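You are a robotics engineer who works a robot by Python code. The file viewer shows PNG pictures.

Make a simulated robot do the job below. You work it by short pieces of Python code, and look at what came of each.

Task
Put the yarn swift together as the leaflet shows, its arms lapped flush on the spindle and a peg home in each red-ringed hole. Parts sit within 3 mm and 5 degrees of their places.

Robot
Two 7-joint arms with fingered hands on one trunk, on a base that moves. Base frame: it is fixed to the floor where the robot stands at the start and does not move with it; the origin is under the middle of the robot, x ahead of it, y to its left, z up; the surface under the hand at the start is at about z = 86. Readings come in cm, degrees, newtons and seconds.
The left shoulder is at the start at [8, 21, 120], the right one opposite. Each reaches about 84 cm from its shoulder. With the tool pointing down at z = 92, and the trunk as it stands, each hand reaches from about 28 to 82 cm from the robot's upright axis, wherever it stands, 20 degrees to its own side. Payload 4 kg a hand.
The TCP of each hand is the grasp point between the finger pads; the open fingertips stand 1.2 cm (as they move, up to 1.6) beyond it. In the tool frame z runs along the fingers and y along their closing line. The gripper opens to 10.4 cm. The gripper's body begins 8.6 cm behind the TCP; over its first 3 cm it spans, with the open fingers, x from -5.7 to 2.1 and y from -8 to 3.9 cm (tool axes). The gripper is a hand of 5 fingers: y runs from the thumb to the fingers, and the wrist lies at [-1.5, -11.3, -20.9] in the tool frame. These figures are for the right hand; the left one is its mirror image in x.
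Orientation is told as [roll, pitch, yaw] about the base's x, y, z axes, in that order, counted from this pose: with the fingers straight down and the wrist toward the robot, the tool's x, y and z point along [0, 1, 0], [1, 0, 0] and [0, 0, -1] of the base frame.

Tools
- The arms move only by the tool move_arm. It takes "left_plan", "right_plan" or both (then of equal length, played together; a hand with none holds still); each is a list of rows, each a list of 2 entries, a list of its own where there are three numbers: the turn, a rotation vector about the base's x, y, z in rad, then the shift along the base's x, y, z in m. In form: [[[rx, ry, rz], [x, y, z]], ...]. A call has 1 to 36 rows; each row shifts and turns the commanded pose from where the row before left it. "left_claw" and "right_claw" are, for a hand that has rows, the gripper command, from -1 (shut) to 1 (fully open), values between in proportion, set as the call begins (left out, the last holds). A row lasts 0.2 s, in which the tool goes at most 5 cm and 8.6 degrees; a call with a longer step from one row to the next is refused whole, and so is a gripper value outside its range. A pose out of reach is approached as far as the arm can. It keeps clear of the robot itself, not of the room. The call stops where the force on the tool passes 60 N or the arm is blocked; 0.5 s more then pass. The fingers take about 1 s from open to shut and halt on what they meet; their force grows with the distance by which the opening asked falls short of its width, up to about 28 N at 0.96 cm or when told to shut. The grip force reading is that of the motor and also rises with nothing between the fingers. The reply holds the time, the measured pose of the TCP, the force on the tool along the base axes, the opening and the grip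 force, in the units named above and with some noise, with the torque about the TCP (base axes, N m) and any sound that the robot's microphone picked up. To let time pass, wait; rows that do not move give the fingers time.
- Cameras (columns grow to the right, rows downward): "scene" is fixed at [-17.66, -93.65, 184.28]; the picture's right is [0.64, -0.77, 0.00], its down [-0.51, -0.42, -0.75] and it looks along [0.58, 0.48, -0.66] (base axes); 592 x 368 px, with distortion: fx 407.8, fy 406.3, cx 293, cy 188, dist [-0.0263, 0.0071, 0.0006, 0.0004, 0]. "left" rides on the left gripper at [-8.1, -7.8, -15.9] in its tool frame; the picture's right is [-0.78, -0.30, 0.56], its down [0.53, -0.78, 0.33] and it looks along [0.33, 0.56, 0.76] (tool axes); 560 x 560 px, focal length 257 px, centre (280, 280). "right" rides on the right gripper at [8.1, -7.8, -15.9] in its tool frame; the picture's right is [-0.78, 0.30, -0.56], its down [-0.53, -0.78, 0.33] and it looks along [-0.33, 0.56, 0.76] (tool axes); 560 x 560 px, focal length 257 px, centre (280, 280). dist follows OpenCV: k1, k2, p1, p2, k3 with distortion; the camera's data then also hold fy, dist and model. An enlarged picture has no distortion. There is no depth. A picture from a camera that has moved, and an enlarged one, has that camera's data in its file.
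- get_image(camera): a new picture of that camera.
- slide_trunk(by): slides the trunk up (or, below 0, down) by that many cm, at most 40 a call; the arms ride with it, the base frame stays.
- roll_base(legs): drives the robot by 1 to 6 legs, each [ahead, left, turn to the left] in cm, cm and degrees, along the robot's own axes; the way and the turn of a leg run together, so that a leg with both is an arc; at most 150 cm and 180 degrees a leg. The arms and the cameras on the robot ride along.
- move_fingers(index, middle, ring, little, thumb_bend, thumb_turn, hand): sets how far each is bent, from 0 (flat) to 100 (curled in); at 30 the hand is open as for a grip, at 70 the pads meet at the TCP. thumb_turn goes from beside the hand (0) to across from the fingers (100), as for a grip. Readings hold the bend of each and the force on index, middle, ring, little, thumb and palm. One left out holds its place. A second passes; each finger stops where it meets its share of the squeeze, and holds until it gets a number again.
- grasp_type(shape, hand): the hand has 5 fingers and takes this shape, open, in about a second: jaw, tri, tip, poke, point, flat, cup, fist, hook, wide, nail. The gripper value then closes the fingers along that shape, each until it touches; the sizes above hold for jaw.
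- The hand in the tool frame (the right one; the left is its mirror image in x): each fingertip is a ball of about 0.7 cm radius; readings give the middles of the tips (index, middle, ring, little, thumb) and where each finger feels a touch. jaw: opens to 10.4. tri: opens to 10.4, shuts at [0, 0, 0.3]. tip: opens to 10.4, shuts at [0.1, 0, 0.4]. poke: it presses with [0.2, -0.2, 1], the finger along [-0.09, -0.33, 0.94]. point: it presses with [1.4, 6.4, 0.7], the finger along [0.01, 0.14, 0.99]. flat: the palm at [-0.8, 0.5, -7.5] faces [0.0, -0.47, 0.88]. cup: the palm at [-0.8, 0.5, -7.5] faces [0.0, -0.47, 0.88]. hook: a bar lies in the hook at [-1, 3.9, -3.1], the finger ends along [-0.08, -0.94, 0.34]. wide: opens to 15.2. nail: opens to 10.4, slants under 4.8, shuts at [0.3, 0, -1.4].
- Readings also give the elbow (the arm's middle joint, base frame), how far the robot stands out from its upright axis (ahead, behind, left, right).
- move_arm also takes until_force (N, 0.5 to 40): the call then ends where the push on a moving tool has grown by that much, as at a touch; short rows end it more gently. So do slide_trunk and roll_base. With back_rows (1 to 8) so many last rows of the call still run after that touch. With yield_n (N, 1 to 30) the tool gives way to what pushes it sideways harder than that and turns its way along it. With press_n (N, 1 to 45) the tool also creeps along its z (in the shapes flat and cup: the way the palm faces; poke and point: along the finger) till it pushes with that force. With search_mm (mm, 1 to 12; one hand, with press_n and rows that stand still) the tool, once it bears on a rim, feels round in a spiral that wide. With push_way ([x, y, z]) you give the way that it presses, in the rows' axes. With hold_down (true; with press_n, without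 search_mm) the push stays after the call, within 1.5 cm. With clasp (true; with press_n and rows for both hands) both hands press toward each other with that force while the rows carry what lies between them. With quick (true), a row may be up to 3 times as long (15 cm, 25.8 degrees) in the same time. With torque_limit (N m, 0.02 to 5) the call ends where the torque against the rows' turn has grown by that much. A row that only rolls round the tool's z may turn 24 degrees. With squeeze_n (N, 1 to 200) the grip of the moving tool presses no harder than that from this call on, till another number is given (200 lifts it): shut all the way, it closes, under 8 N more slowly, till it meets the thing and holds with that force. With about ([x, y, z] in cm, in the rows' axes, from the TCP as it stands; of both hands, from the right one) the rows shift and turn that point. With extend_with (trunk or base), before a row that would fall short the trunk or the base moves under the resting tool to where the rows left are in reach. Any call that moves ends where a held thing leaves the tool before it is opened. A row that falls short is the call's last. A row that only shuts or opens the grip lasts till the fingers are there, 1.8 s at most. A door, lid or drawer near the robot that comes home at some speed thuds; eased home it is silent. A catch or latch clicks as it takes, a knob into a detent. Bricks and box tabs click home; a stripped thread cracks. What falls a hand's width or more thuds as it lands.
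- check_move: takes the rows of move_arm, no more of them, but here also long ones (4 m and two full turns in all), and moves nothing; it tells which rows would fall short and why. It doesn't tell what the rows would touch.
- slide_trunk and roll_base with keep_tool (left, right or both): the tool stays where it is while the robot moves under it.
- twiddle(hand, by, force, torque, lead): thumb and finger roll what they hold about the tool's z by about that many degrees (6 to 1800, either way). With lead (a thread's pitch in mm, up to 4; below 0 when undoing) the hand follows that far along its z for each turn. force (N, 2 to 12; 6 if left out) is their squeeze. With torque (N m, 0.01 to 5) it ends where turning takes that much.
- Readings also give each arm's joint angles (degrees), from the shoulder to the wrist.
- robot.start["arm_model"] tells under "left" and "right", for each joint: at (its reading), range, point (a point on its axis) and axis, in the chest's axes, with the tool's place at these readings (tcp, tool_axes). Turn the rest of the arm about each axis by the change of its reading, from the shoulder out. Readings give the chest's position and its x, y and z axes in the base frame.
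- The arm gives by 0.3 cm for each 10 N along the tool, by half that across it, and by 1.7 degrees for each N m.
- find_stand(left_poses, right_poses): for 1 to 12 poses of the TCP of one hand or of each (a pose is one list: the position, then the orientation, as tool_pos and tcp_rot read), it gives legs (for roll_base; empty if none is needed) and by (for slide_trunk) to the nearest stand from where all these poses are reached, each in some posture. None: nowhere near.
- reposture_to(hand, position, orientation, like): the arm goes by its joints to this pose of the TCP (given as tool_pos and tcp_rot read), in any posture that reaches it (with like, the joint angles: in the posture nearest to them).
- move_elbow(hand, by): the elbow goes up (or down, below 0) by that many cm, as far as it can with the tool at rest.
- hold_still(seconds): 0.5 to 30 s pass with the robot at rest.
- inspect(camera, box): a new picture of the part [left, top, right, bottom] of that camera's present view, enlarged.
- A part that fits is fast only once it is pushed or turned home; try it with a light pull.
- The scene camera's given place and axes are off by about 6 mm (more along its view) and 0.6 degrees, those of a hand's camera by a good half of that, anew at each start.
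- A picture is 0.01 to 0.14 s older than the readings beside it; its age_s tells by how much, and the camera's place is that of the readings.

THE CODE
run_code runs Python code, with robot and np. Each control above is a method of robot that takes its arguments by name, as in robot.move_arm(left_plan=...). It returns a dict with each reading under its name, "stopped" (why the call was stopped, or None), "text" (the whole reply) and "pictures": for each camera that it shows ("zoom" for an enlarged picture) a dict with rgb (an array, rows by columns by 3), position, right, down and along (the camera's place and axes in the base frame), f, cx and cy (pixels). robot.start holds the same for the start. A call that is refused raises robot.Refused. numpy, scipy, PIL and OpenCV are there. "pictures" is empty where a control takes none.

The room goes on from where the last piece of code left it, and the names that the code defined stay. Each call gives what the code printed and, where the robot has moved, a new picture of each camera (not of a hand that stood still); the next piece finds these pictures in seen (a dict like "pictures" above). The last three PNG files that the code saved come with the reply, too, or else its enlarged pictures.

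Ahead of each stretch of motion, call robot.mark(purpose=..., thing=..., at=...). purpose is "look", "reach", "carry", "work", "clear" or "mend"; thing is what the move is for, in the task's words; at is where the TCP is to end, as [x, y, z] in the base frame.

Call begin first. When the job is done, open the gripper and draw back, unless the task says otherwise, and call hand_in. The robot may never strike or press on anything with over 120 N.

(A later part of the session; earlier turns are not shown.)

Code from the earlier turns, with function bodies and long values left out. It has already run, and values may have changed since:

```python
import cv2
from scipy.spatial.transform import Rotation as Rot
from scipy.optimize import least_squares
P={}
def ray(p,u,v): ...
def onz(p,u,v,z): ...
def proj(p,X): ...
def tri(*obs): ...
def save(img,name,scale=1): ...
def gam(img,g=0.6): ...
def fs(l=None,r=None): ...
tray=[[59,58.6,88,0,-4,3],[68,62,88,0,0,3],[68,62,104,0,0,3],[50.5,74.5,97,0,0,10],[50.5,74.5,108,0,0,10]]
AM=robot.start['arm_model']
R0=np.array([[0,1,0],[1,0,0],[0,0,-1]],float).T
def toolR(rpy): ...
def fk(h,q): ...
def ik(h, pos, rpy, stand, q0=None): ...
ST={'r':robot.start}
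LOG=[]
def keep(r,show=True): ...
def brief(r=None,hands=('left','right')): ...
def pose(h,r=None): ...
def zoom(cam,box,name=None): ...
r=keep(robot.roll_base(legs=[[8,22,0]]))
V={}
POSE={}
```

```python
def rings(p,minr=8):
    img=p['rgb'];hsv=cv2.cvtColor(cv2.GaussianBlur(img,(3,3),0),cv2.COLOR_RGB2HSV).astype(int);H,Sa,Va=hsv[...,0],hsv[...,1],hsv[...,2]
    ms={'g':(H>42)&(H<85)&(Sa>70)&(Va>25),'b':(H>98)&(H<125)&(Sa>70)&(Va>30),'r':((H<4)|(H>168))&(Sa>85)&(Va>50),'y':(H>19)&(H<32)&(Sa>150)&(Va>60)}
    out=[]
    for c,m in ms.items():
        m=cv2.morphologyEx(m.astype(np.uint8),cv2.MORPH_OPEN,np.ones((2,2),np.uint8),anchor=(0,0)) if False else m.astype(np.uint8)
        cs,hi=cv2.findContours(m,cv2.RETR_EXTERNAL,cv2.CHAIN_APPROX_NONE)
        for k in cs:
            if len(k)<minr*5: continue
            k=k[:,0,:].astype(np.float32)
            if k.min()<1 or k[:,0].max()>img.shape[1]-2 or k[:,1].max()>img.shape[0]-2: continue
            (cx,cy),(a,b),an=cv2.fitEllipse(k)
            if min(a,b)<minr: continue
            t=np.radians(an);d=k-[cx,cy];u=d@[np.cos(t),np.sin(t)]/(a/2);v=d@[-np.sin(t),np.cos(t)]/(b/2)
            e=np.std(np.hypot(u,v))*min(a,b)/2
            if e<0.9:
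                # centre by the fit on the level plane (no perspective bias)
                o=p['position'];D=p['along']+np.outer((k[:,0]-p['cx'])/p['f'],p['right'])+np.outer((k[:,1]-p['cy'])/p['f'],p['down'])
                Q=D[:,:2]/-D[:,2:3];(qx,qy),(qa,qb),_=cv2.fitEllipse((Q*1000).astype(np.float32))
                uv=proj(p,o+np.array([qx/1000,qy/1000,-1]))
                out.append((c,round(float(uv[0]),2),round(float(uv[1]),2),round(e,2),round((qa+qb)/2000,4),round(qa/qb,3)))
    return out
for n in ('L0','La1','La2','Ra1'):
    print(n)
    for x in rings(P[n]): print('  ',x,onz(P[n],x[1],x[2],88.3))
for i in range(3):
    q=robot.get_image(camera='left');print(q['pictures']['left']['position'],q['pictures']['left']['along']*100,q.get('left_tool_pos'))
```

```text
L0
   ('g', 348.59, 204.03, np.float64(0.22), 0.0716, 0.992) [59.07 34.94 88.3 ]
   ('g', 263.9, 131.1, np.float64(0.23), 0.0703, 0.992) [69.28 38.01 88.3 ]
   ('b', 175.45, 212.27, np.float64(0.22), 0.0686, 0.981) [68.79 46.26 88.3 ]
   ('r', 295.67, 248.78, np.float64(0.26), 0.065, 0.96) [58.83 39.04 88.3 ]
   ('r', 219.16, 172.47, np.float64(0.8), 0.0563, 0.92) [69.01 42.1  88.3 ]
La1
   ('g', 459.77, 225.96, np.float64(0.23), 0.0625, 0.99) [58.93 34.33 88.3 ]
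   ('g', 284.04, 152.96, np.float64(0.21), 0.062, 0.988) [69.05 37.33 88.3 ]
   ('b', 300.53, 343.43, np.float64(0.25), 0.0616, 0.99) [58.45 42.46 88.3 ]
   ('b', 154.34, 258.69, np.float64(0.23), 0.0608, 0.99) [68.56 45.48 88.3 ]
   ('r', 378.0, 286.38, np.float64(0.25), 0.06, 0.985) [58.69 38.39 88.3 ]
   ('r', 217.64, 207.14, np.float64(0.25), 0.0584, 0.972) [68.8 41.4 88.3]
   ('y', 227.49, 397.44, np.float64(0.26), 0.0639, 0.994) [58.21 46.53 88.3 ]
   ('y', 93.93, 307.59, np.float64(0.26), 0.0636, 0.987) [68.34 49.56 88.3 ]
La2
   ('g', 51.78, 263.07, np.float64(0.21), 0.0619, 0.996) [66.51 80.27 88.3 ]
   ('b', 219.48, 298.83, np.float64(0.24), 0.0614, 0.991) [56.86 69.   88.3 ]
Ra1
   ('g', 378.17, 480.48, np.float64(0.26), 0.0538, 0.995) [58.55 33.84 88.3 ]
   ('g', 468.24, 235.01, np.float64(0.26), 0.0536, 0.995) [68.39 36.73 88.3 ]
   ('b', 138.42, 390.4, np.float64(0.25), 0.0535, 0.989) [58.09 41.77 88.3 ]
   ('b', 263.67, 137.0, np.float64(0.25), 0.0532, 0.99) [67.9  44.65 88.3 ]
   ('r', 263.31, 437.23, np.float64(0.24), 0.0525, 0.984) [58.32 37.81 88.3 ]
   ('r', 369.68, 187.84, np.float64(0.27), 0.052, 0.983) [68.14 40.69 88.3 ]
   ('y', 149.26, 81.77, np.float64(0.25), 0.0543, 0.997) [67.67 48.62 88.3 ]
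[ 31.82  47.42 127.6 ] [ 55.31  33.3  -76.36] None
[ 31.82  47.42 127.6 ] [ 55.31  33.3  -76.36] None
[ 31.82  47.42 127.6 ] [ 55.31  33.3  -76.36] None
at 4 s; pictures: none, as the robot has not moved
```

```python
def plan(start,way,n=None,vmax=3.5,wmax=6.0):
    """start (p,R); way: list of (p,R). Smooth rows through the waypoints."""
    ps=[np.array(start[0],float)]+[np.array(w[0],float) for w in way]
    Rs=[start[1]]+[w[1] for w in way]
    L=[max(np.linalg.norm(ps[i+1]-ps[i])/vmax,np.degrees(Rot.from_matrix(Rs[i+1]@Rs[i].T).magnitude())/wmax,1e-6) for i in range(len(way))]
    cum=np.r_[0,np.cumsum(L)]
    if n is None: n=int(np.ceil(cum[-1]*1.15))+1
    w=np.ones(n)
    if n>=4: w[0]=w[-1]=0.45
    if n>=7: w[1]=w[-2]=0.85
    s=np.r_[0,np.cumsum(w)]/w.sum()*cum[-1]
    out=[]
    for x in s:
        i=min(np.searchsorted(cum,x,side='right')-1,len(way)-1);f=(x-cum[i])/L[i]
        out.append((ps[i]+(ps[i+1]-ps[i])*f,Rot.from_rotvec(Rot.from_matrix(Rs[i+1]@Rs[i].T).as_rotvec()*f).as_matrix()@Rs[i]))
    return [[Rot.from_matrix(out[i+1][1]@out[i][1].T).as_rotvec().tolist(),((out[i+1][0]-out[i][0])/100).tolist()] for i in range(n)]
def W(p,rpy): return (np.array(p,float),toolR(rpy))
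def plans(left=None,right=None,n=None,**k):
    d={}
    if n is None:
        n=max(len(plan(pose(h),w,**k)) for h,w in (('left',left),('right',right)) if w)
    if left: d['left_plan']=plan(pose('left'),left,n=n,**k)
    if right: d['right_plan']=plan(pose('right'),right,n=n,**k)
    return d
def claw(gap): return float(np.clip(gap/10.4*2-1,-1,1))
d=plans(left=[W([57,58.5,105],[0,0,3.3])],right=[W([48.5,0,112],[0,0,45])])
print(len(d['left_plan']))
c=robot.check_move(**d);print(c['text'])
```

```text
11
every row is in reach
left fingertips at the last pose, as now bent (base frame): [[62.8, 58.2, 104.7], [62.8, 59.9, 104.6], [62.8, 61.6, 105.0], [62.4, 63.1, 106.9], [51.0, 58.1, 104.8]]
right fingertips at the last pose, as now bent (base frame): [[52.0, 4.4, 111.6], [53.3, 3.3, 111.5], [54.5, 2.1, 111.9], [55.4, 0.9, 113.8], [44.2, -4.3, 111.7]]
at 4 s; pictures: scene
```

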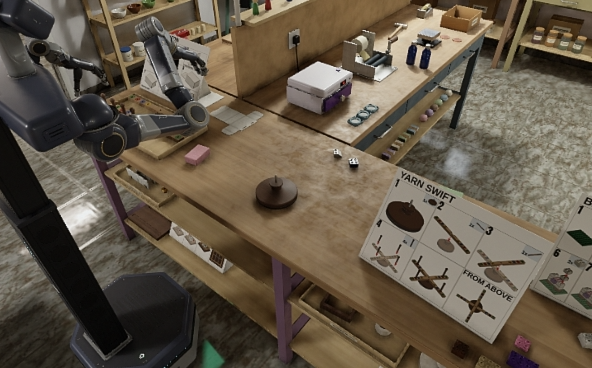

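```python
robot.mark(purpose="reach",thing="lower arm (notch up) in the tray",at=[58.2,58.5,104])
d=plans(left=[W([58.2,58.5,104],[0,0,3.3])],right=[W([48.5,0,112],[0,0,45])])
r=keep(robot.move_arm(**d,left_claw=claw(6.0)))
V['b']=r['pictures']
print(r['left_fingertips'],r['left_bend'],r['left_elbow'],r['right_elbow'])
def zp(cam,X,size,name=None,base=None):
    b=(base or ST['r']['pictures'])[cam];uv=proj(b,X)
    Wd,Ht=b['rgb'].shape[1],b['rgb'].shape[0]
    u=np.clip(uv[0],size/2,Wd-size/2);v=np.clip(uv[1],size/2,Ht-size/2)
    p=zoom(cam,[u-size/2,v-size/2,u+size/2,v+size/2],name)
    if name and cam!='scene': POSE[name]=(cam,)+pose(cam)
    return p
```

```text
t 6.9 stopped None base [8.38, 22.06, -0.1] chest [8.3, 22.05, 125.06]
left [57.99, 58.53, 103.99] [-0.2, 0.0, 3.1] F [-0.6, 0.6, -0.2] T [0.01, -0.02, 0.03] gap 5.95 ff [0.0, 0.0, 0.1, 0.1, 0.0, 0.0] q [-106.2, -63.2, 113.8, 102.3, 54.0, -81.4, 18.1]
right [48.31, -0.13, 111.75] [0.1, 0.0, 45.2] F [0.1, 0.4, -0.2] T [0.04, -0.02, 0.02] gap 10.36 ff [0.0, 0.0, 0.0, 0.1, 0.1, 0.0] q [64.2, 64.4, -48.9, 116.4, 83.9, -99.4, -4.8]
[[-0.52, 3.69, 0.39], [1.17, 3.67, 0.4], [2.67, 3.8, 0.02], [4.15, 3.88, -1.17], [-0.03, -3.75, 0.28]] [47.0, 47.0, 47.0, 47.0, 47.0, 100.0] [21.67, 69.01, 110.78] [26.44, -23.58, 110.62]
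at 7 s; pictures: scene, right, left
```

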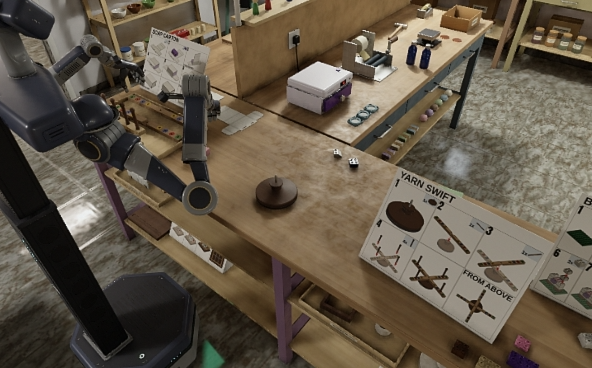

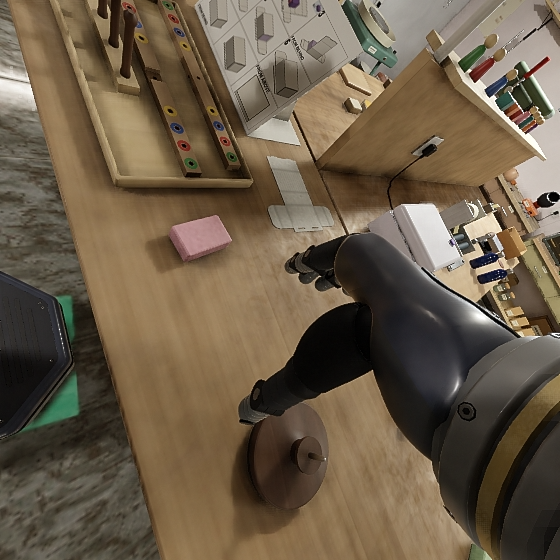

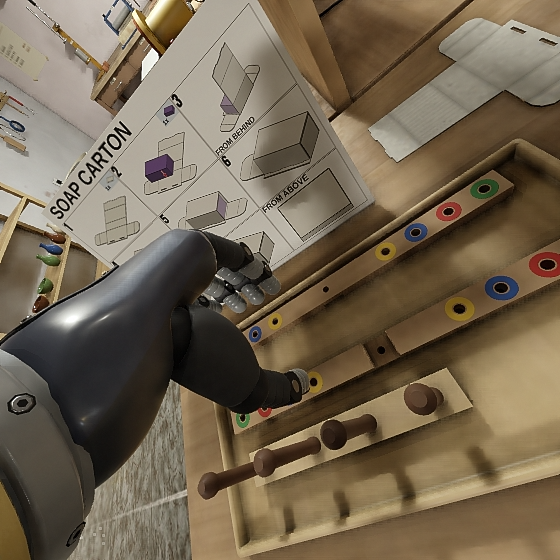

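```python
def zb(cam,box,name):
    p=zoom(cam,box,name)
    if cam!='scene': POSE[name]=(cam,)+pose(cam)
    return p
zb('left',[365,150,560,345],'Lb1')
zb('left',[325,310,475,460],'Lb2')
zb('left',[185,355,345,515],'Lb3')
zb('left',[235,255,345,365],'Lb4')
zb('right',[150,95,250,195],'Rb1')
zb('right',[85,0,195,110],'Rb2')
zb('right',[250,405,344,499],'Rb3')
save(np.hstack([gam(P['Lb2']['rgb']),gam(P['Lb3']['rgb'])]),'a.png')
save(np.hstack([gam(P['Lb4']['rgb']),gam(P['Lb1']['rgb'])]),'b.png')
save(np.hstack([gam(P['Rb2']['rgb']),gam(P['Rb3']['rgb'])]),'c.png')
for n in ('Lb1','Lb2','Lb3','Lb4','Rb1','Rb2'):
    print(n)
    for x in rings(P[n]): print('  ',x,onz(P[n],x[1],x[2],88.3))
```

```text
Lb1
   ('g', 341.93, 111.25, np.float64(0.24), 0.0784, 0.992) [68.73 37.17 88.3 ]
   ('b', 390.63, 395.55, np.float64(0.24), 0.0785, 0.989) [58.07 42.3  88.3 ]
   ('b', 144.95, 236.13, np.float64(0.25), 0.0779, 0.993) [68.19 45.35 88.3 ]
   ('r', 239.25, 176.39, np.float64(0.25), 0.0761, 0.981) [68.46 41.25 88.3 ]
   ('y', 270.74, 455.93, np.float64(0.31), 0.0797, 0.999) [57.79 46.38 88.3 ]
   ('y', 58.19, 290.88, np.float64(0.28), 0.0806, 0.995) [67.94 49.44 88.3 ]
Lb2
Lb3
Lb4
   ('b', 101.42, 402.72, np.float64(0.25), 0.0786, 0.994) [66.44 72.   88.3 ]
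   ('y', 203.82, 337.95, np.float64(0.28), 0.0806, 0.995) [66.71 67.89 88.3 ]
Rb1
   ('g', 229.65, 382.71, np.float64(0.23), 0.0613, 0.997) [58.74 34.24 88.3 ]
   ('g', 457.71, 346.8, np.float64(0.21), 0.0607, 0.998) [68.62 37.18 88.3 ]
   ('b', 151.43, 185.55, np.float64(0.22), 0.0605, 0.988) [58.27 42.17 88.3 ]
   ('b', 384.4, 173.19, np.float64(0.21), 0.0603, 0.982) [68.13 45.12 88.3 ]
   ('r', 190.08, 283.07, np.float64(0.24), 0.0593, 0.979) [58.5  38.21 88.3 ]
   ('r', 420.81, 259.16, np.float64(0.24), 0.0587, 0.973) [68.38 41.16 88.3 ]
   ('y', 348.99, 88.45, np.float64(0.26), 0.0625, 0.997) [67.91 49.1  88.3 ]
   ('y', 113.24, 89.71, np.float64(0.25), 0.0619, 0.995) [58.03 46.14 88.3 ]
Rb2
   ('g', 421.5, 26.87, np.float64(0.2), 0.06, 0.982) [66.11 78.84 88.3 ]
   ('b', 479.11, 163.68, np.float64(0.2), 0.0589, 0.967) [66.58 70.91 88.3 ]
   ('r', 450.04, 94.79, np.float64(0.22), 0.0566, 0.925) [66.34 74.87 88.3 ]
   ('y', 508.61, 233.98, np.float64(0.22), 0.0617, 0.985) [66.81 66.94 88.3 ]
   ('y', 286.57, 193.86, np.float64(0.27), 0.0608, 0.988) [56.98 63.96 88.3 ]
at 7 s; pictures: a.png, b.png, c.png
```

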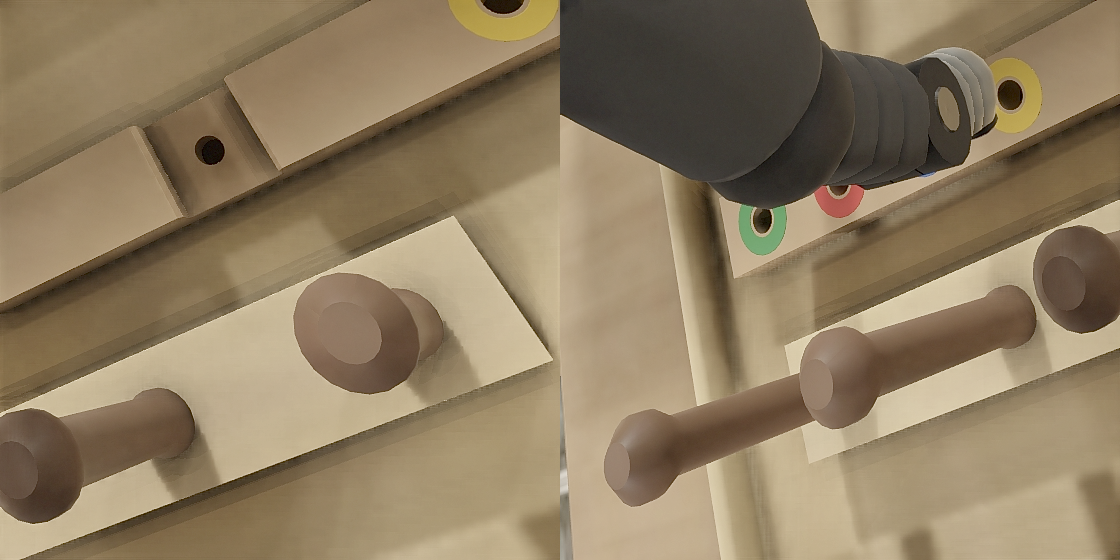

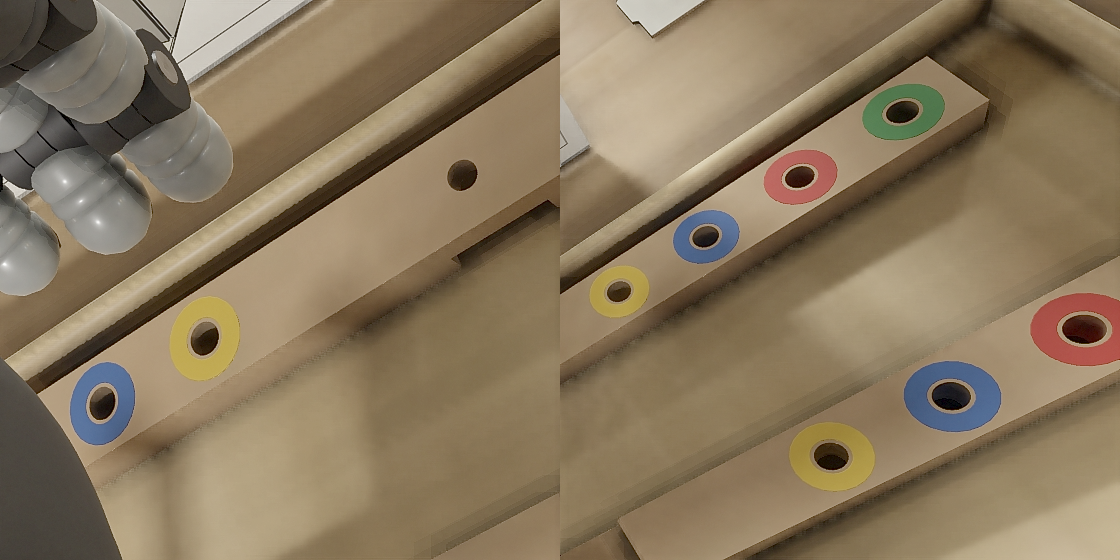

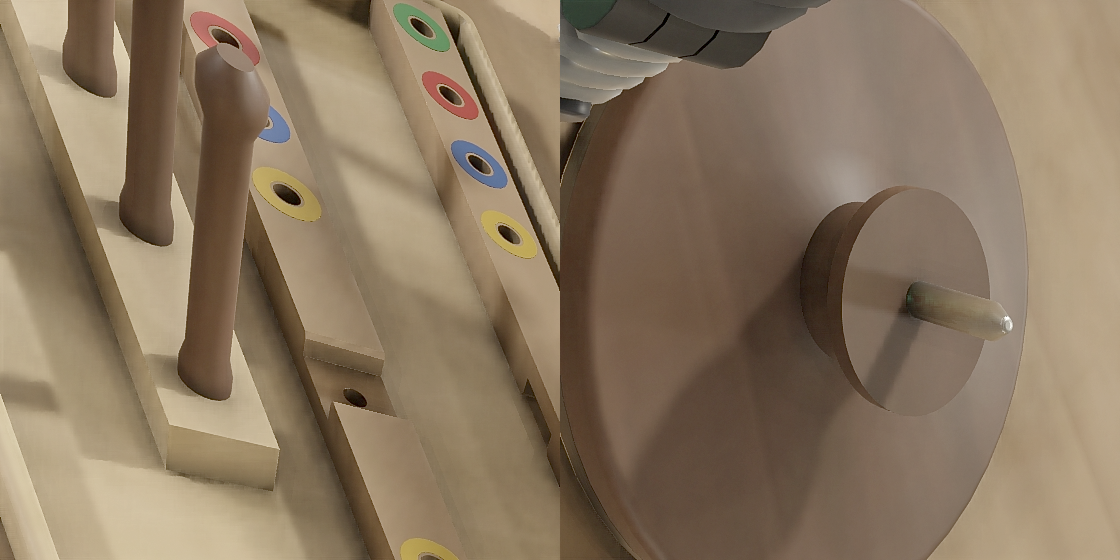

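```python
OBS=[]   # (picture name, point name, u, v, sigma px)
VIEW={'L0':'L0','L0p':'L0','R0':'R0','R0b':'R0','La1':'La','La2':'La','Ra1':'Ra','Ra2':'Ra','Lb1':'Lb','Lb2':'Lb','Lb3':'Lb','Lb4':'Lb','Rb1':'Rb','Rb2':'Rb','Rb3':'Rb'}
CI={'y':0,'b':1,'r':2,'g':3}
def add_tray_rings(n,bars='AB'):
    for c,u,v,e,_,_ in rings(P[n]):
        X=onz(P[n],u,v,88.3);bar='A' if X[0]<63 else 'B';s=1 if X[1]>56.5 else -1
        if bar in bars: OBS.append((n,('ring',bar,s,CI[c]),u,v,0.4 if e<0.4 else 1.5))
for n in ('L0','La1','La2','Ra1','Lb1','Lb4','Rb1','Rb2'): add_tray_rings(n)
OBS+=[('Lb3',('ring','A',1,0),450,95.5,1.5),('Lb3',('ring','A',1,3),202,221,1.5),
 ('Lb4',('top','B'),462,175,1),('La2',('top','B'),301,61,1),
 ('Lb2',('pt','holeA'),209.5,150,1),('Rb2',('pt','holeA'),355,397.5,1),
 ('Lb2',('pt','p1'),352,332,1),('La2',('pt','p1'),413,135,1),('Rb2',('pt','p1'),236,58,1),('La1',('pt','p1'),82,484,1),
 ('Lb2',('pt','p2'),19,467,1),('Lb3',('pt','p2'),504,283,1),('La2',('pt','p2'),271,240,1),
 ('Lb3',('pt','p3'),258,383,1),('La2',('pt','p3'),148,334,1),
 ('Ra2',('pt','tip'),470,315,1),('Rb3',('pt','tip'),448,324,1),
 ('Ra2',('pt','col'),386,292.5,2),('Rb3',('pt','col'),355,299,2)]
def camof(n,mount,dv=None):
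    p=P[n];h=POSE[n][0];m=mount[h]
    Rc=np.stack([p['right'],p['down'],p['along']],1)
    u,_,vt=np.linalg.svd(Rc);Rc=u@vt
    pos=p['position']+Rc@m[:3];Rc=Rc@Rot.from_rotvec(np.radians(m[3:])).as_matrix()
    if dv is not None:
        pos=pos+dv[:3];Rc=Rot.from_rotvec(np.radians(dv[3:])).as_matrix()@Rc
    return dict(p,position=pos,right=Rc[:,0],down=Rc[:,1],along=Rc[:,2])
BARS={'A':[57.5,55.2,3.4,88.3],'B':[67.3,58.5,3.4,88.3]}
EXTRA=[]
def BA(sp=0.05,sr=0.05,verbose=True):
    global MOUNT,PT,BAR,DV,GEO
    views=sorted(set(VIEW[o[0]] for o in OBS));pts=sorted(set(o[1][1] for o in OBS if o[1][0]=='pt'));bars=sorted(BARS)
    x0=[np.zeros(12),[9,4]]+[BARS[b] for b in bars]
    for k in pts:
        ob=[(P[o[0]],o[2],o[3]) for o in OBS if o[1]==('pt',k)];x0.append(tri(*ob)[0])
    x0.append(np.zeros(6*len(views)));x0=np.concatenate(x0)
    def un(x):
        mo={'left':x[:6],'right':x[6:12]};g=x[12:14];i=14
        B={b:x[i+4*j:i+4*j+4] for j,b in enumerate(bars)};i+=4*len(bars)
        pt={k:x[i+3*j:i+3*j+3] for j,k in enumerate(pts)};i+=3*len(pts)
        dv={k:x[i+6*j:i+6*j+6] for j,k in enumerate(views)}
        return mo,g,B,pt,dv
    def f(x,det=False):
        mo,g,B,pt,dv=un(x);res=[];cams={}
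        for n,k,u,v,s in OBS:
            if n not in cams: cams[n]=camof(n,mo,dv[VIEW[n]])
            if k[0]=='pt': X=pt[k[1]]
            else:
                b=B[k[1]];a=0 if k[0]=='top' else k[2]*(g[0]+g[1]*k[3]);t=np.radians(b[2])
                X=np.array([b[0]-a*np.sin(t),b[1]+a*np.cos(t),b[3]])
            res.append((proj(cams[n],X)-[u,v])/s)
        if det: return res
        res+=[mo[h]/np.array([.22]*3+[.25]*3) for h in mo]+[d/np.array([sp]*3+[sr]*3) for d in dv.values()]
        res.append([(B['A'][3]-B['B'][3])/0.01])
        for e in EXTRA: res.append(np.atleast_1d(e(mo,g,B,pt,dv)))
        return np.concatenate(res)
    s=least_squares(f,x0,loss='soft_l1',f_scale=2)
    MOUNT,GEO,BAR,PT,DV=un(s.x);sd=un(np.sqrt(np.diag(np.linalg.inv(s.jac.T@s.jac))))
    if verbose:
        print('cost',s.cost,len(s.fun)-len(s.x));print('mount',MOUNT,'\n sd',sd[0]);print('geo',GEO,BAR,sd[2])
        for k in PT: print(k,PT[k],sd[3][k])
        for k in DV: print(k,DV[k])
        for o,e in zip(OBS,f(s.x,True)):
            if np.abs(e).max()>2.5: print('out',o,e)
BA()
```

```text
cost 26.165153179673844 97
mount {'left': array([0.17, 0.11, 0.3 , 0.07, 0.42, 0.21]), 'right': array([-0.01, -0.11, -0.73, -0.02, -0.25,  0.05])} 
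 sd {'left': array([0.16, 0.15, 0.2 , 0.09, 0.08, 0.09]), 'right': array([0.14, 0.12, 0.21, 0.08, 0.08, 0.09])}
geo [8.97 3.99] {'A': array([56.93, 55.27,  3.38, 88.7 ]), 'B': array([66.78, 58.18,  3.43, 88.7 ])} {'A': array([0.14, 0.14, 0.11, 0.22]), 'B': array([0.14, 0.14, 0.11, 0.22])}
col [ 59.56 -19.57  92.5 ] [0.14 0.14 0.26]
holeA [56.93 55.27 87.77] [0.14 0.14 0.23]
p1 [50.99 52.59 99.06] [0.14 0.14 0.22]
p2 [50.59 59.54 99.07] [0.15 0.15 0.23]
p3 [50.18 66.49 99.05] [0.15 0.17 0.23]
tip [ 59.55 -19.52  95.89] [0.13 0.12 0.24]
L0 [ 0.04 -0.01  0.02 -0.   -0.03 -0.01]
La [-0.01  0.02 -0.01 -0.03  0.01  0.09]
Lb [-0.02 -0.01 -0.03  0.03  0.03 -0.09]
Ra [ 0.01  0.01  0.01  0.01 -0.01  0.01]
Rb [-0.01 -0.01  0.   -0.01  0.01 -0.01]
out ('Lb2', ('pt', 'p2'), 19, 467, 1) [-2.52  1.45]
at 7 s; pictures: none, as the robot has not moved
```

```python
def cam(n): return camof(n,MOUNT)
def over_tips(n,tips,rad=0.75,sc=1):
    h,t,R=POSE[n];c=cam(n);img=gam(P[n]['rgb']).copy()
    if sc!=1: img=cv2.resize(img,None,fx=sc,fy=sc,interpolation=cv2.INTER_CUBIC)
    for tp in tips:
        X=t+R@np.array(tp);uv=proj(c,X)*sc;z=(X-c['position'])@c['along']
        cv2.circle(img,tuple((uv*16).astype(int)),int(16*sc*c['f']*rad/z),(255,0,0),1,cv2.LINE_AA,4)
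    return img
zb('left',[190,240,290,340],'Lb5');zb('left',[240,330,340,430],'Lb6')
zb('right',[270,215,370,315],'Rb5');zb('right',[205,355,305,455],'Rb6')
save(np.hstack([over_tips('Lb5',r['left_fingertips']),over_tips('Lb6',r['left_fingertips'])]),'a.png')
save(np.hstack([over_tips('Rb5',r['right_fingertips']),over_tips('Rb6',r['right_fingertips'])]),'b.png')
q=r['left_joint angles']
for st,ps in [((8.3,22,0,125),[[57,58,88,0,-4,3],[67,62,88,0,0,3],[67,62,104,0,0,3]]),((8.3,-22,0,125),[[63,-19,100,0,0,-75],[63,-19,94,0,0,-75],[59,-16,100,0,0,15],[59,-16,94,0,0,15]])]:
    for t in ps: print(t,*ik('left',t[:3],t[3:],st,q0=q),*ik('left',t[:3],t[3:],st,q0=[0,30,25,90,10,-80,-30]))
c=robot.check_move(left_plan=plan(pose('left'),[W([57,58,88],[0,-4,3]),W([57,58,104],[0,0,3]),W([63,25,104],[0,0,-75]),W([63,25,94],[0,0,-75])],n=30));print(c['text'])
```

```text
[57, 58, 88, 0, -4, 3] 0.0 [-92 -37  96  98  34 -60   6] [ 15.  61. 101.] 0.0 [ 27  13   3  98  18 -74 -27] [20. 45. 95.]
[67, 62, 88, 0, 0, 3] 4.0 [-105  -60   90   79   53  -44   12] [ 21.  68. 110.] 0.0 [ 19  35  14  70  10 -72 -30] [ 31.  47. 100.]
[67, 62, 104, 0, 0, 3] 5.7 [-105  -64  110   91   57  -66   10] [ 21.  69. 111.] 0.0 [ 24  51   5  78  11 -95 -21] [ 36.  52. 105.]
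[63, -19, 100, 0, 0, -75] 17.9 [-105  -41   90  112   70  -59  -46] [ 19.  18. 102.] 0.0 [ 12  53 -35  73  58 -90 -42] [ 38.   5. 106.]
[63, -19, 94, 0, 0, -75] 16.3 [-105  -24   90  107   56  -63  -53] [17. 11. 98.] 0.0 [  8  45 -29  70  51 -87 -50] [ 36.   3. 103.]
[59, -16, 100, 0, 0, 15] 0.0 [-75  60  72 100 -61 -74   0] [ 21. -26. 110.] 0.0 [-62  43  47 100 -46 -90  12] [ 24. -19. 102.]
[59, -16, 94, 0, 0, 15] 0.0 [-69  38  58  97 -45 -79  15] [ 21. -18. 101.] 0.0 [-58  31  40  97 -37 -86  22] [ 22. -14.  98.]
left hand would fall short: row 13, 14, 15, 16, 17, 18, 19, 20, 21, 22, 23, 24, 25, 26 (row 13: joint 1, 2 at its end (1 is at the shoulder); short by 0.8 cm and 2.0 degrees; another posture of the arm reaches the last pose; with extend_with the robot looks for a place from which the rows are in reach)
left fingertips at the last pose, as now bent (base frame): [[63.4, 21.2, 93.6], [65.1, 21.7, 93.6], [66.6, 22.0, 94.0], [68.1, 22.3, 95.2], [62.1, 28.6, 93.7]]
at 7 s; pictures: scene, a.png, b.png
```

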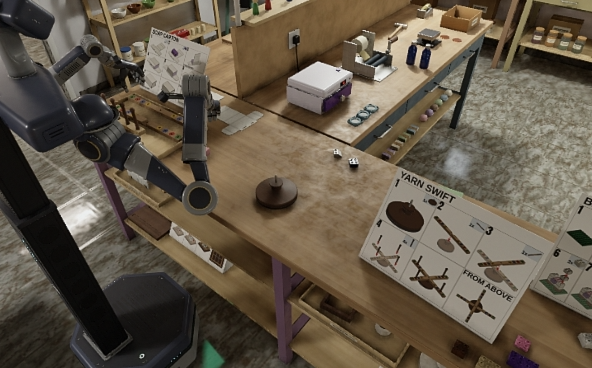

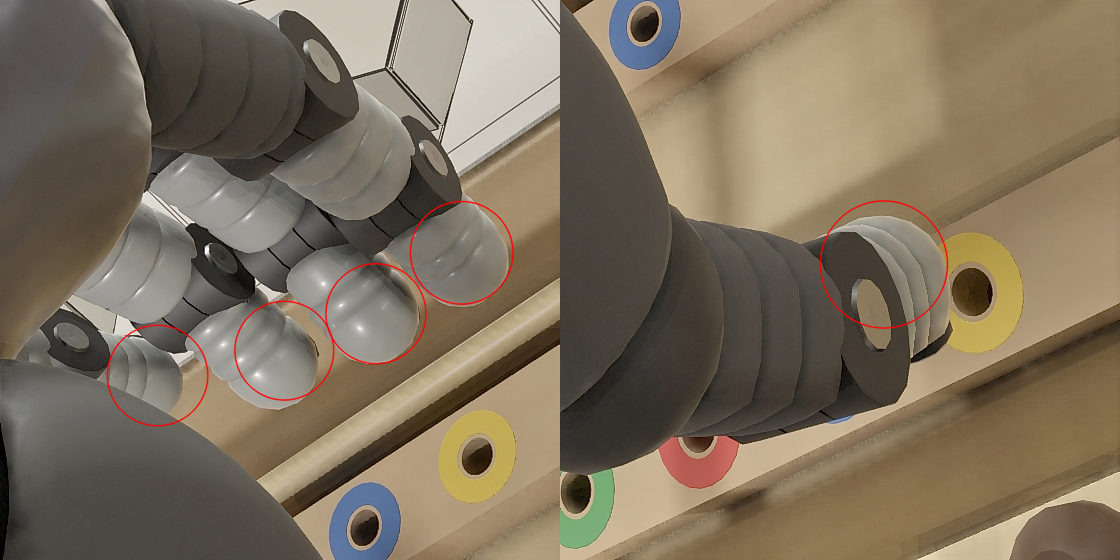

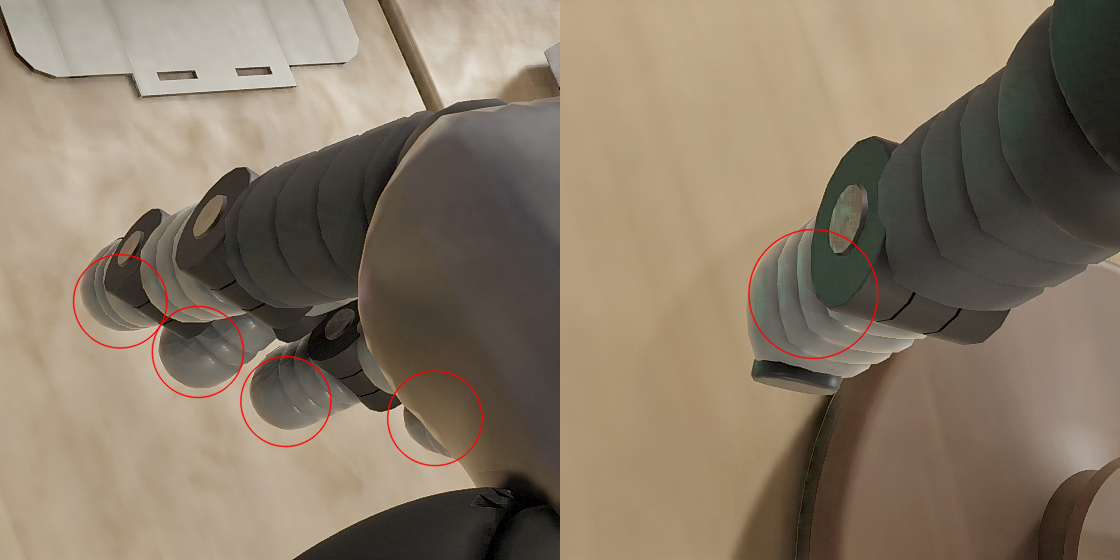

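```python
c=robot.check_move(left_plan=plan(pose('left'),[W([49,57,111],[0,0,3.3])]));print(c['text'])
st=(8.3,22.05,0,125)
e,qa,_=ik('left',[49,57,111],[0,0,3.3],st,q0=r['left_joint angles']);print(e,qa)
for tgt in ([52,57,109],[55,58,108]):
  for q0 in ([0,30,25,90,10,-80,-30],[-40,50,70,100,-20,-90,-40],[-70,50,110,100,-40,-70,-70],[50,40,-20,100,30,-100,-10]):
    e,qb,el=ik('left',tgt,[0,0,3.3],st,q0=q0)
    path=np.array([fk('left',qa+(qb-qa)*s)[0]+[8.6,22.05,125] for s in np.linspace(0,1,21)])
    print(tgt,e,qb,el,'min',path.min(0),'max',path.max(0))
for uv in [(373,203),(262,0),(45,212),(130,300)]:
    print(uv,[onz(V['b']['left'],*uv,z) for z in (86.3,105)])
```

```text
every row is in reach
left fingertips at the last pose, as now bent (base frame): [[52.8, 56.6, 110.6], [52.7, 58.3, 110.6], [52.7, 59.9, 111.0], [52.7, 61.4, 112.2], [45.3, 56.7, 110.7]]
0.0 [-100  -64  128  119   63 -100   21]
[52, 57, 109] 0.0 [ 74  59 -52 115  55 -99  18] [ 21.  67. 109.] min [35.56 33.26 90.67] max [ 55.39  58.26 112.02]
[52, 57, 109] 0.0 [-26  97  83 115 -62 -90 -85] [ 42.  28. 128.] min [41.8  48.71 86.51] max [ 52.71  61.62 111.18]
[52, 57, 109] 0.0 [-26  97  83 115 -62 -90 -85] [ 42.  28. 128.] min [41.8  48.71 86.51] max [ 52.71  61.62 111.18]
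[52, 57, 109] 0.0 [ 80  67 -61 115  62 -91  23] [ 19.  70. 112.] min [36.54 31.94 91.58] max [ 56.17  57.97 115.62]
[55, 58, 108] 0.0 [  66   54  -46  109   48 -100   12] [ 24.  65. 107.] min [35.09 33.73 89.3 ] max [ 57.01  58.48 111.18]
[55, 58, 108] 0.0 [-24  94  84 109 -59 -88 -81] [ 43.  29. 127.] min [41.57 48.86 85.08] max [ 55.18  62.24 111.18]
[55, 58, 108] 0.0 [-24  94  84 109 -59 -88 -81] [ 43.  29. 127.] min [41.57 48.86 85.08] max [ 55.18  62.24 111.18]
[55, 58, 108] 0.0 [ 74  63 -58 109  56 -92  18] [ 22.  69. 110.] min [36.24 31.72 90.15] max [ 58.12  58.17 112.12]
Traceback (most recent call last):
  File "code17", line 11, in <module>
    print(uv,[onz(V['b']['left'],*uv,z) for z in (86.3,105)])
                  ~~~~~~^^^^^^^^
KeyError: 'left'
at 7 s; pictures: scene
```

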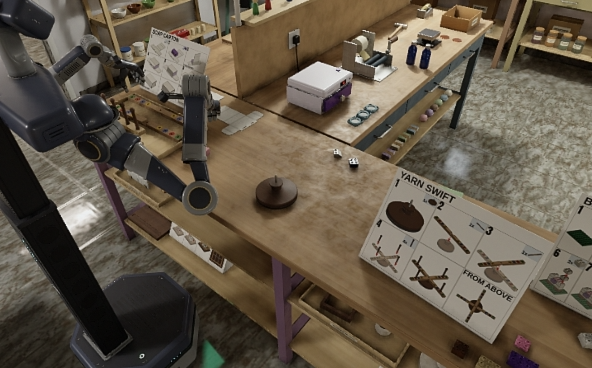

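```python
V['b']=dict(seen) if 'left' in seen else V['b']
print(seen.keys())
robot.mark(purpose="reach",thing="lower arm (notch up) in the tray",at=[53,57,109])
r=keep(robot.move_arm(**plans(left=[W([49,57,111],[0,0,3.3])])))
print(r['pictures'].keys())
try:
    r=keep(robot.reposture_to(hand='left',position=[53,57,109],orientation=[0,0,3.3],like=[15,40,15,108,10,-108,-25]))
    print(r['text'][:400])
except robot.Refused as e: print('refused',e)
```

```text
dict_keys(['scene', 'right', 'left'])
t 8.5 stopped None base [8.38, 22.06, -0.1] chest [8.27, 22.09, 124.79]
left [49.09, 56.85, 111.0] [0.2, 0.1, 3.2] F [0.7, -0.1, 0.5] T [0.01, 0.02, 0.03] gap 5.95 ff [0.0, 0.0, 0.0, 0.1, 0.1, 0.1] q [-99.2, -66.9, 125.6, 119.1, 64.9, -98.1, 23.2]
right [48.32, -0.12, 111.77] [0.2, 0.0, 45.2] F [0.4, 0.1, 1.0] T [-0.01, 0.02, 0.0] gap 10.36 ff [0.0, 0.1, 0.1, 0.0, 0.0, 0.0] q [64.0, 64.6, -48.8, 116.2, 84.1, -99.4, -4.7]
dict_keys([])
refused it found no way there; nothing moved
at 9 s; pictures: scene, left
```

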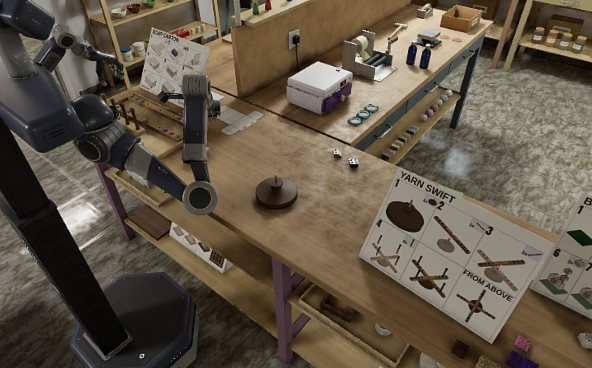

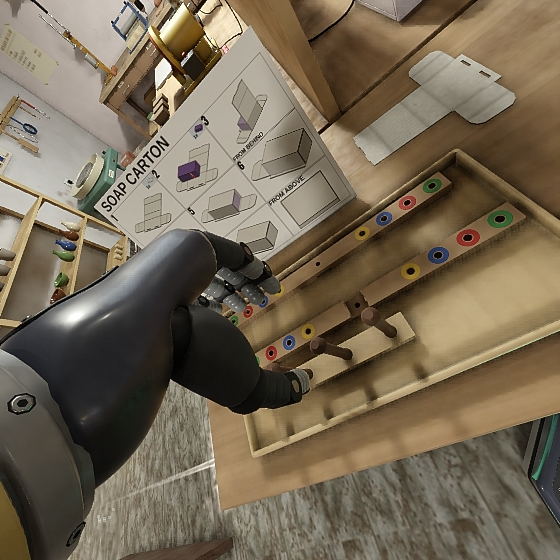

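```python
V['c']=dict(seen)
zb('left',[340,160,530,350],'Lc1');zb('left',[225,240,385,400],'Lc2')
VIEW.update(Lc1='Lc',Lc2='Lc',Lb5='Lb',Lb6='Lb',Rb5='Rb',Rb6='Rb')
add_tray_rings('Lc1');add_tray_rings('Lc2')
qa=np.array(r['left_joint angles']);C=np.array(r['chest position'])
HP=np.array([[0,4.5,1],[0,-4.5,1],[4.5,4.5,0],[2,6,-3],[-2,6,-3],[5,5,-4],[1.5,-8,-11],[-8,-8,-14],[1.5,-11.3,-20.9]])
def pathinfo(qb):
    F=[fk('left',qa+(qb-qa)*s) for s in np.linspace(0,1,15)]
    T=np.array([f[0]+C for f in F]);H=np.array([f[0]+C+HP@f[1].T for f in F]).reshape(-1,3)
    a,b=T[0],T[-1];u=(b-a)/max(np.linalg.norm(b-a),1e-6);s=np.clip((T-a)@u,0,np.linalg.norm(b-a));dev=np.linalg.norm(T-a-np.outer(s,u),axis=1).max()
    sink=min(a[2],b[2])-T[:,2].min()
    dpeg=np.linalg.norm(np.maximum(np.maximum([48.5,51,0]-H,H-[52.5,75,99.2]),0),axis=1).min()
    dtab=np.linalg.norm(np.maximum(np.maximum([36,-200,0]-H,H-[200,200,90]),0),axis=1).min()
    return dev,sink,dpeg,dtab,T,F[-1][1],H[:,0].max()
rg=np.array(AM['left']['range'])
def cost(qb):
    dev,sink,dpeg,dtab,T,R,xm=pathinfo(qb)
    ang=np.degrees(Rot.from_matrix(R@toolR([0,0,3.3]).T).magnitude())
    return np.r_[(T[-1]-[55,57,106])*0.1,ang*0.05,max(dev-13,0),max(sink-2.5,0)*2,max(7-dpeg,0),max(7-dtab,0),max(xm-66,0),max(10-qb[1],0),qb[0]*0.01]
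for q0 in ([-40,12,50,135,10,-100,-20],[0,12,20,135,10,-80,-20],[-60,12,80,135,20,-70,0]):
    s=least_squares(cost,q0,bounds=(rg[:,0]+5,rg[:,1]-5),max_nfev=60)
    dev,sink,dpeg,dtab,T,R,xm=pathinfo(s.x)
    print(np.round(s.x),'end',T[-1],Rot.from_matrix(R@R0.T).as_euler('xyz',degrees=True),'dev %.1f sink %.1f peg %.1f tab %.1f xmax %.1f'%(dev,sink,dpeg,dtab,xm),s.cost)
```

```text
[-62.  10.  98. 136.  16. -86. -29.] end [ 47.55  53.87 101.11] [  3.36 -17.72   6.48] dev 3.7 sink 2.5 peg 0.0 tab 6.9 xmax 55.1 25.561847586231046
[-65.  10.  99. 132.   6. -68. -31.] end [ 50.49  59.66 102.68] [ 15.4  -26.16  10.  ] dev 3.0 sink 2.6 peg 1.7 tab 7.8 xmax 55.2 15.569788884158063
[-72.  10.  97. 132.  -9. -66. -42.] end [ 49.91  60.67 102.98] [ 36.61 -17.96  -1.36] dev 2.9 sink 2.8 peg 2.4 tab 8.2 xmax 55.3 13.419464603238374
at 9 s; pictures: 059_zoom.png, 060_zoom.png
```

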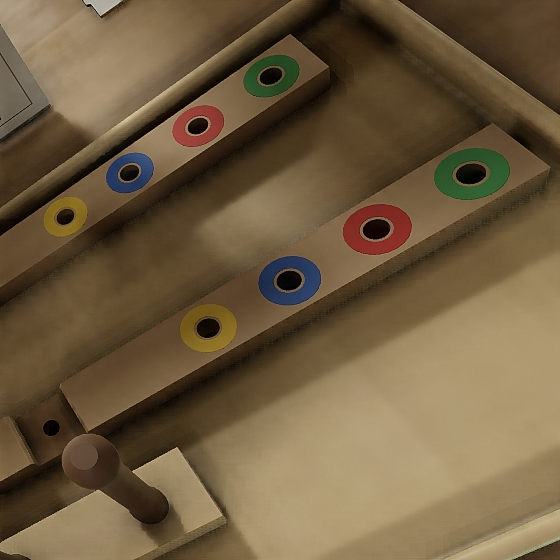

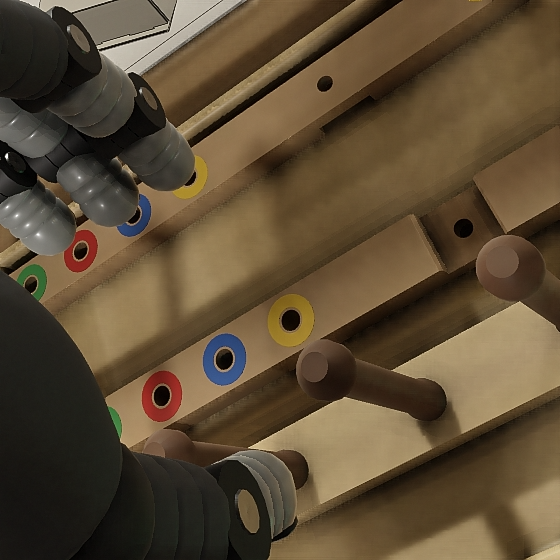

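```python
C=np.array(r['chest position'])+[0,0,9]
def cost(qb):
    dev,sink,dpeg,dtab,T,R,xm=pathinfo(qb)
    ang=Rot.from_matrix(R@toolR([0,0,3.3]).T).as_rotvec()*57.3
    return np.r_[(T[-1]-[55,57,106])*0.1,ang*0.1,max(dev-13,0),max(sink-2.5,0)*2,max(7-dpeg,0)*2,max(7-dtab,0),max(xm-66,0),max(14-qb[1],0),max(-55-qb[0],0)*0.2,max(-108-qb[5],0)]
for q0 in ([-40,12,50,135,10,-100,-20],[0,12,20,135,10,-80,-20],[-60,12,80,135,20,-70,0]):
    s=least_squares(cost,q0,bounds=(rg[:,0]+5,rg[:,1]-5),max_nfev=60)
    dev,sink,dpeg,dtab,T,R,xm=pathinfo(s.x)
    print(np.round(s.x),'end',T[-1],Rot.from_matrix(R@R0.T).as_euler('xyz',degrees=True),'dev %.1f sink %.1f peg %.1f tab %.1f xmax %.1f'%(dev,sink,dpeg,dtab,xm),s.cost)
for st,ps in [((8.3,22,0,134),[[57,58,88,0,-4,3],[67,62,88,0,0,3],[67,62,104,0,0,3]]),((8.3,-22,0,134),[[63,-19,100,0,0,-75],[63,-19,94,0,0,-75],[59,-16,100,0,0,15],[59,-16,94,0,0,15]])]:
    for t in ps: print(t,*ik('left',t[:3],t[3:],st,q0=[0,30,25,90,10,-80,-30]))
```

```text
[ -39.   10.   61.  118.   30. -108.  -41.] end [ 45.6   38.86 102.21] [-11.95  -0.76 -35.62] dev 14.5 sink 4.5 peg 3.9 tab 5.2 xmax 55.1 47.561167500014214
[ -42.   14.   95.  138.   17. -108.  -42.] end [ 40.29  54.88 107.27] [ 1.08 -4.16  4.19] dev 4.4 sink 2.5 peg 6.9 tab 13.4 xmax 55.1 1.2163658067161511
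[ -55.   14.  104.  139.   17. -106.  -40.] end [ 40.57  53.53 107.32] [ 0.82 -5.05  4.07] dev 4.3 sink 1.3 peg 7.0 tab 15.0 xmax 55.1 1.2494007444171207
[57, 58, 88, 0, -4, 3] 0.0 [ 16   8  16  86  20 -58 -34] [ 19.  43. 104.]
[67, 62, 88, 0, 0, 3] 0.0 [ 24  32   5  57  16 -56 -31] [ 29.  48. 107.]
[67, 62, 104, 0, 0, 3] 0.0 [  2  47  43  75  -8 -83 -41] [ 37.  42. 113.]
[63, -19, 100, 0, 0, -75] 0.0 [  4  41 -21  68  46 -86 -55] [ 34.   1. 110.]
[63, -19, 94, 0, 0, -75] 0.0 [  9  40 -33  62  51 -75 -58] [ 33.   3. 110.]
[59, -16, 100, 0, 0, 15] 0.0 [-55  26  36  95 -34 -82  27] [ 22. -11. 106.]
[59, -16, 94, 0, 0, 15] 0.0 [-49  19  27  89 -30 -75  36] [ 21.  -8. 105.]
at 9 s; pictures: none, as the robot has not moved
```

```python
robot.mark(purpose="reach",thing="lower arm (notch up) in the tray",at=[41,54.5,107.3])
r=keep(robot.slide_trunk(by=9))
try:
    r=keep(robot.reposture_to(hand='left',position=[41,54.5,107.3],orientation=[0,-4.5,3.4],like=[-40,14,93,137,17,-107,-42]))
    print(r['left_elbow'])
except robot.Refused as e: print('refused',e)
```

```text
t 10.1 stopped None base [8.38, 22.06, -0.1] chest [8.22, 21.91, 133.92]
left [49.14, 56.92, 119.99] [0.2, 0.1, 3.2] F [-0.2, -0.3, -0.3] T [0.04, 0.01, 0.0] gap 5.95 ff [0.0, 0.0, 0.1, 0.1, 0.0, 0.1] q [-99.4, -66.6, 125.8, 119.0, 64.7, -98.4, 23.0]
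right [48.49, -0.05, 120.91] [0.0, 0.0, 45.1] F [0.7, 0.1, -0.9] T [-0.01, 0.01, 0.02] gap 10.36 ff [0.0, 0.1, 0.1, 0.1, 0.0, 0.0] q [64.3, 64.9, -49.2, 116.2, 84.3, -99.0, -4.7]
t 14.1 stopped None base [8.38, 22.06, -0.1] chest [8.33, 21.94, 133.95]
left [40.96, 54.5, 107.31] [-0.1, -4.2, 3.5] F [-1.0, 0.4, 0.5] T [-0.01, -0.01, 0.01] gap 5.95 ff [0.1, 0.1, 0.0, 0.0, 0.1, 0.1] q [-40.9, 12.8, 92.0, 136.9, 19.0, -107.6, -40.4]
right [48.35, -0.21, 120.75] [0.2, 0.1, 45.1] F [-0.9, -0.4, 0.4] T [0.01, -0.01, 0.02] gap 10.36 ff [0.1, 0.0, 0.1, 0.0, 0.0, 0.0] q [64.4, 64.7, -49.3, 116.3, 84.2, -99.0, -4.8]
[20.07, 37.02, 104.64]
at 14 s; pictures: scene, right, left
```

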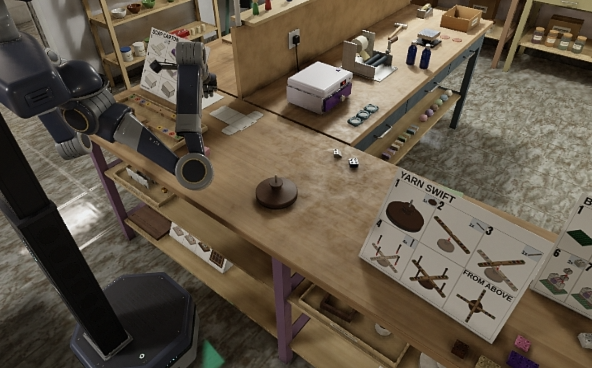

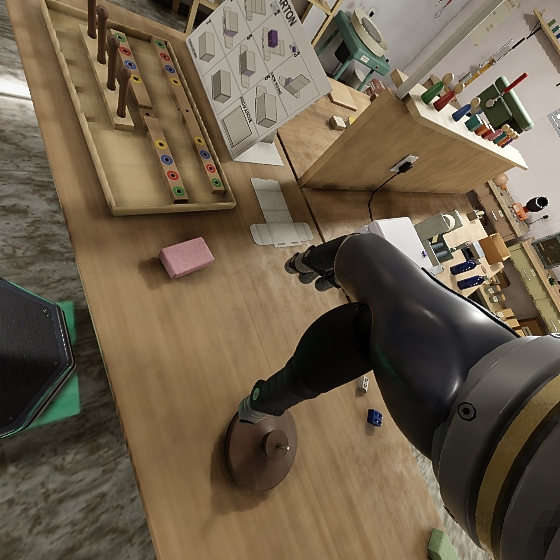

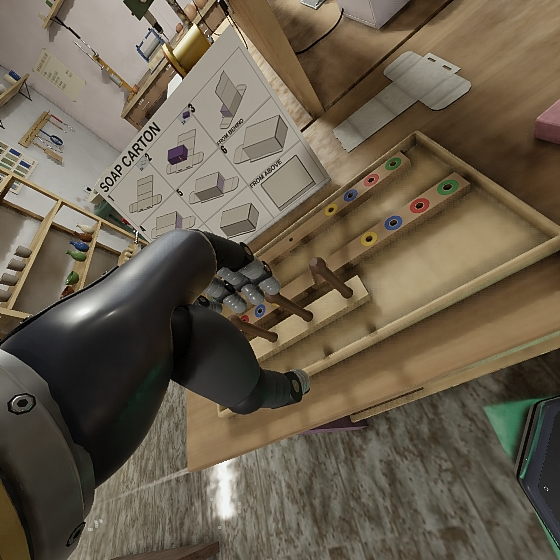

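```python
V['d']=dict(seen)
zb('left',[315,125,475,285],'Ld1');zb('right',[140,115,240,215],'Rd1');zb('right',[230,400,324,494],'Rd3');zb('right',[80,10,190,120],'Rd2')
VIEW.update(Ld1='Ld',Rd1='Rd',Rd2='Rd',Rd3='Rd')
for n in ('Ld1','Rd1','Rd2'): add_tray_rings(n)
OBS+=[('Lc1',('pt','holeA'),51.5,428,1),('Lc1',('pt','p1'),83,458,1),('Lc2',('pt','p1'),502,263,1),('Lc2',('pt','p2'),315,367,1),('Lc2',('top','B'),324.5,83.5,1)]
TIPS=[('Lb5',[-0.52,3.69,0.39],462,259),('Lb5',[1.17,3.67,0.4],375,318),('Lb5',[2.67,3.8,0.02],273,364),('Lb6',[-0.03,-3.75,0.28],328,277),
      ('Rb5',[-1.08,5.89,0.29],199,347),('Rb5',[-2.79,5.87,-0.02],290,390),('Rb5',[0.55,5.82,0.31],121,291)]
def tipres(mo,g,B,pt,dv):
    o=[]
    for n,tp,u,v in TIPS:
        h,t,R=POSE[n];o.append((proj(camof(n,mo),t+R@np.array(tp))-[u,v])/9)
    return np.concatenate(o)
EXTRA=[tipres]
BA()
def barpt(b,a,off=0,z=None):
    B=BAR[b];t=np.radians(B[2]);return np.array([B[0]-a*np.sin(t)+off*np.cos(t),B[1]+a*np.cos(t)+off*np.sin(t),B[3] if z is None else z])
save(gam(P['Rd3']['rgb']),'a.png')
```

```text
cost 66.87175429735933 191
mount {'left': array([0.19, 0.01, 0.38, 0.06, 0.45, 0.27]), 'right': array([-0.06, -0.04, -0.62, -0.03, -0.22,  0.15])} 
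 sd {'left': array([0.06, 0.06, 0.12, 0.08, 0.07, 0.07]), 'right': array([0.07, 0.06, 0.12, 0.07, 0.07, 0.07])}
geo [8.97 3.99] {'A': array([57.03, 55.25,  3.3 , 88.62]), 'B': array([66.88, 58.15,  3.35, 88.62])} {'A': array([0.09, 0.08, 0.08, 0.12]), 'B': array([0.09, 0.08, 0.08, 0.12])}
col [ 59.57 -19.56  92.4 ] [0.12 0.12 0.18]
holeA [57.03 55.25 87.69] [0.09 0.08 0.13]
p1 [51.08 52.59 98.96] [0.08 0.07 0.12]
p2 [50.7  59.54 98.97] [0.09 0.09 0.13]
p3 [50.3  66.48 98.98] [0.09 0.11 0.14]
tip [ 59.55 -19.5   95.78] [0.11 0.1  0.15]
L0 [ 0.03  0.01  0.01  0.01 -0.02 -0.  ]
La [-0.01  0.05 -0.03 -0.03 -0.    0.08]
Lb [-0.02  0.   -0.06  0.02  0.02 -0.11]
Lc [-0.04 -0.04  0.01  0.01  0.08  0.06]
Ld [ 0.04 -0.02  0.04 -0.01 -0.06 -0.04]
Ra [ 0.03  0.02  0.03  0.02 -0.03  0.04]
Rb [ 0.    0.03  0.01 -0.03  0.    0.01]
Rd [-0.02 -0.05 -0.03  0.01  0.01 -0.05]
out ('Lc2', ('ring', 'A', 1, 3), 114.66, 419.51, 1.5) [-8.32  7.19]
at 14 s; pictures: a.png
```

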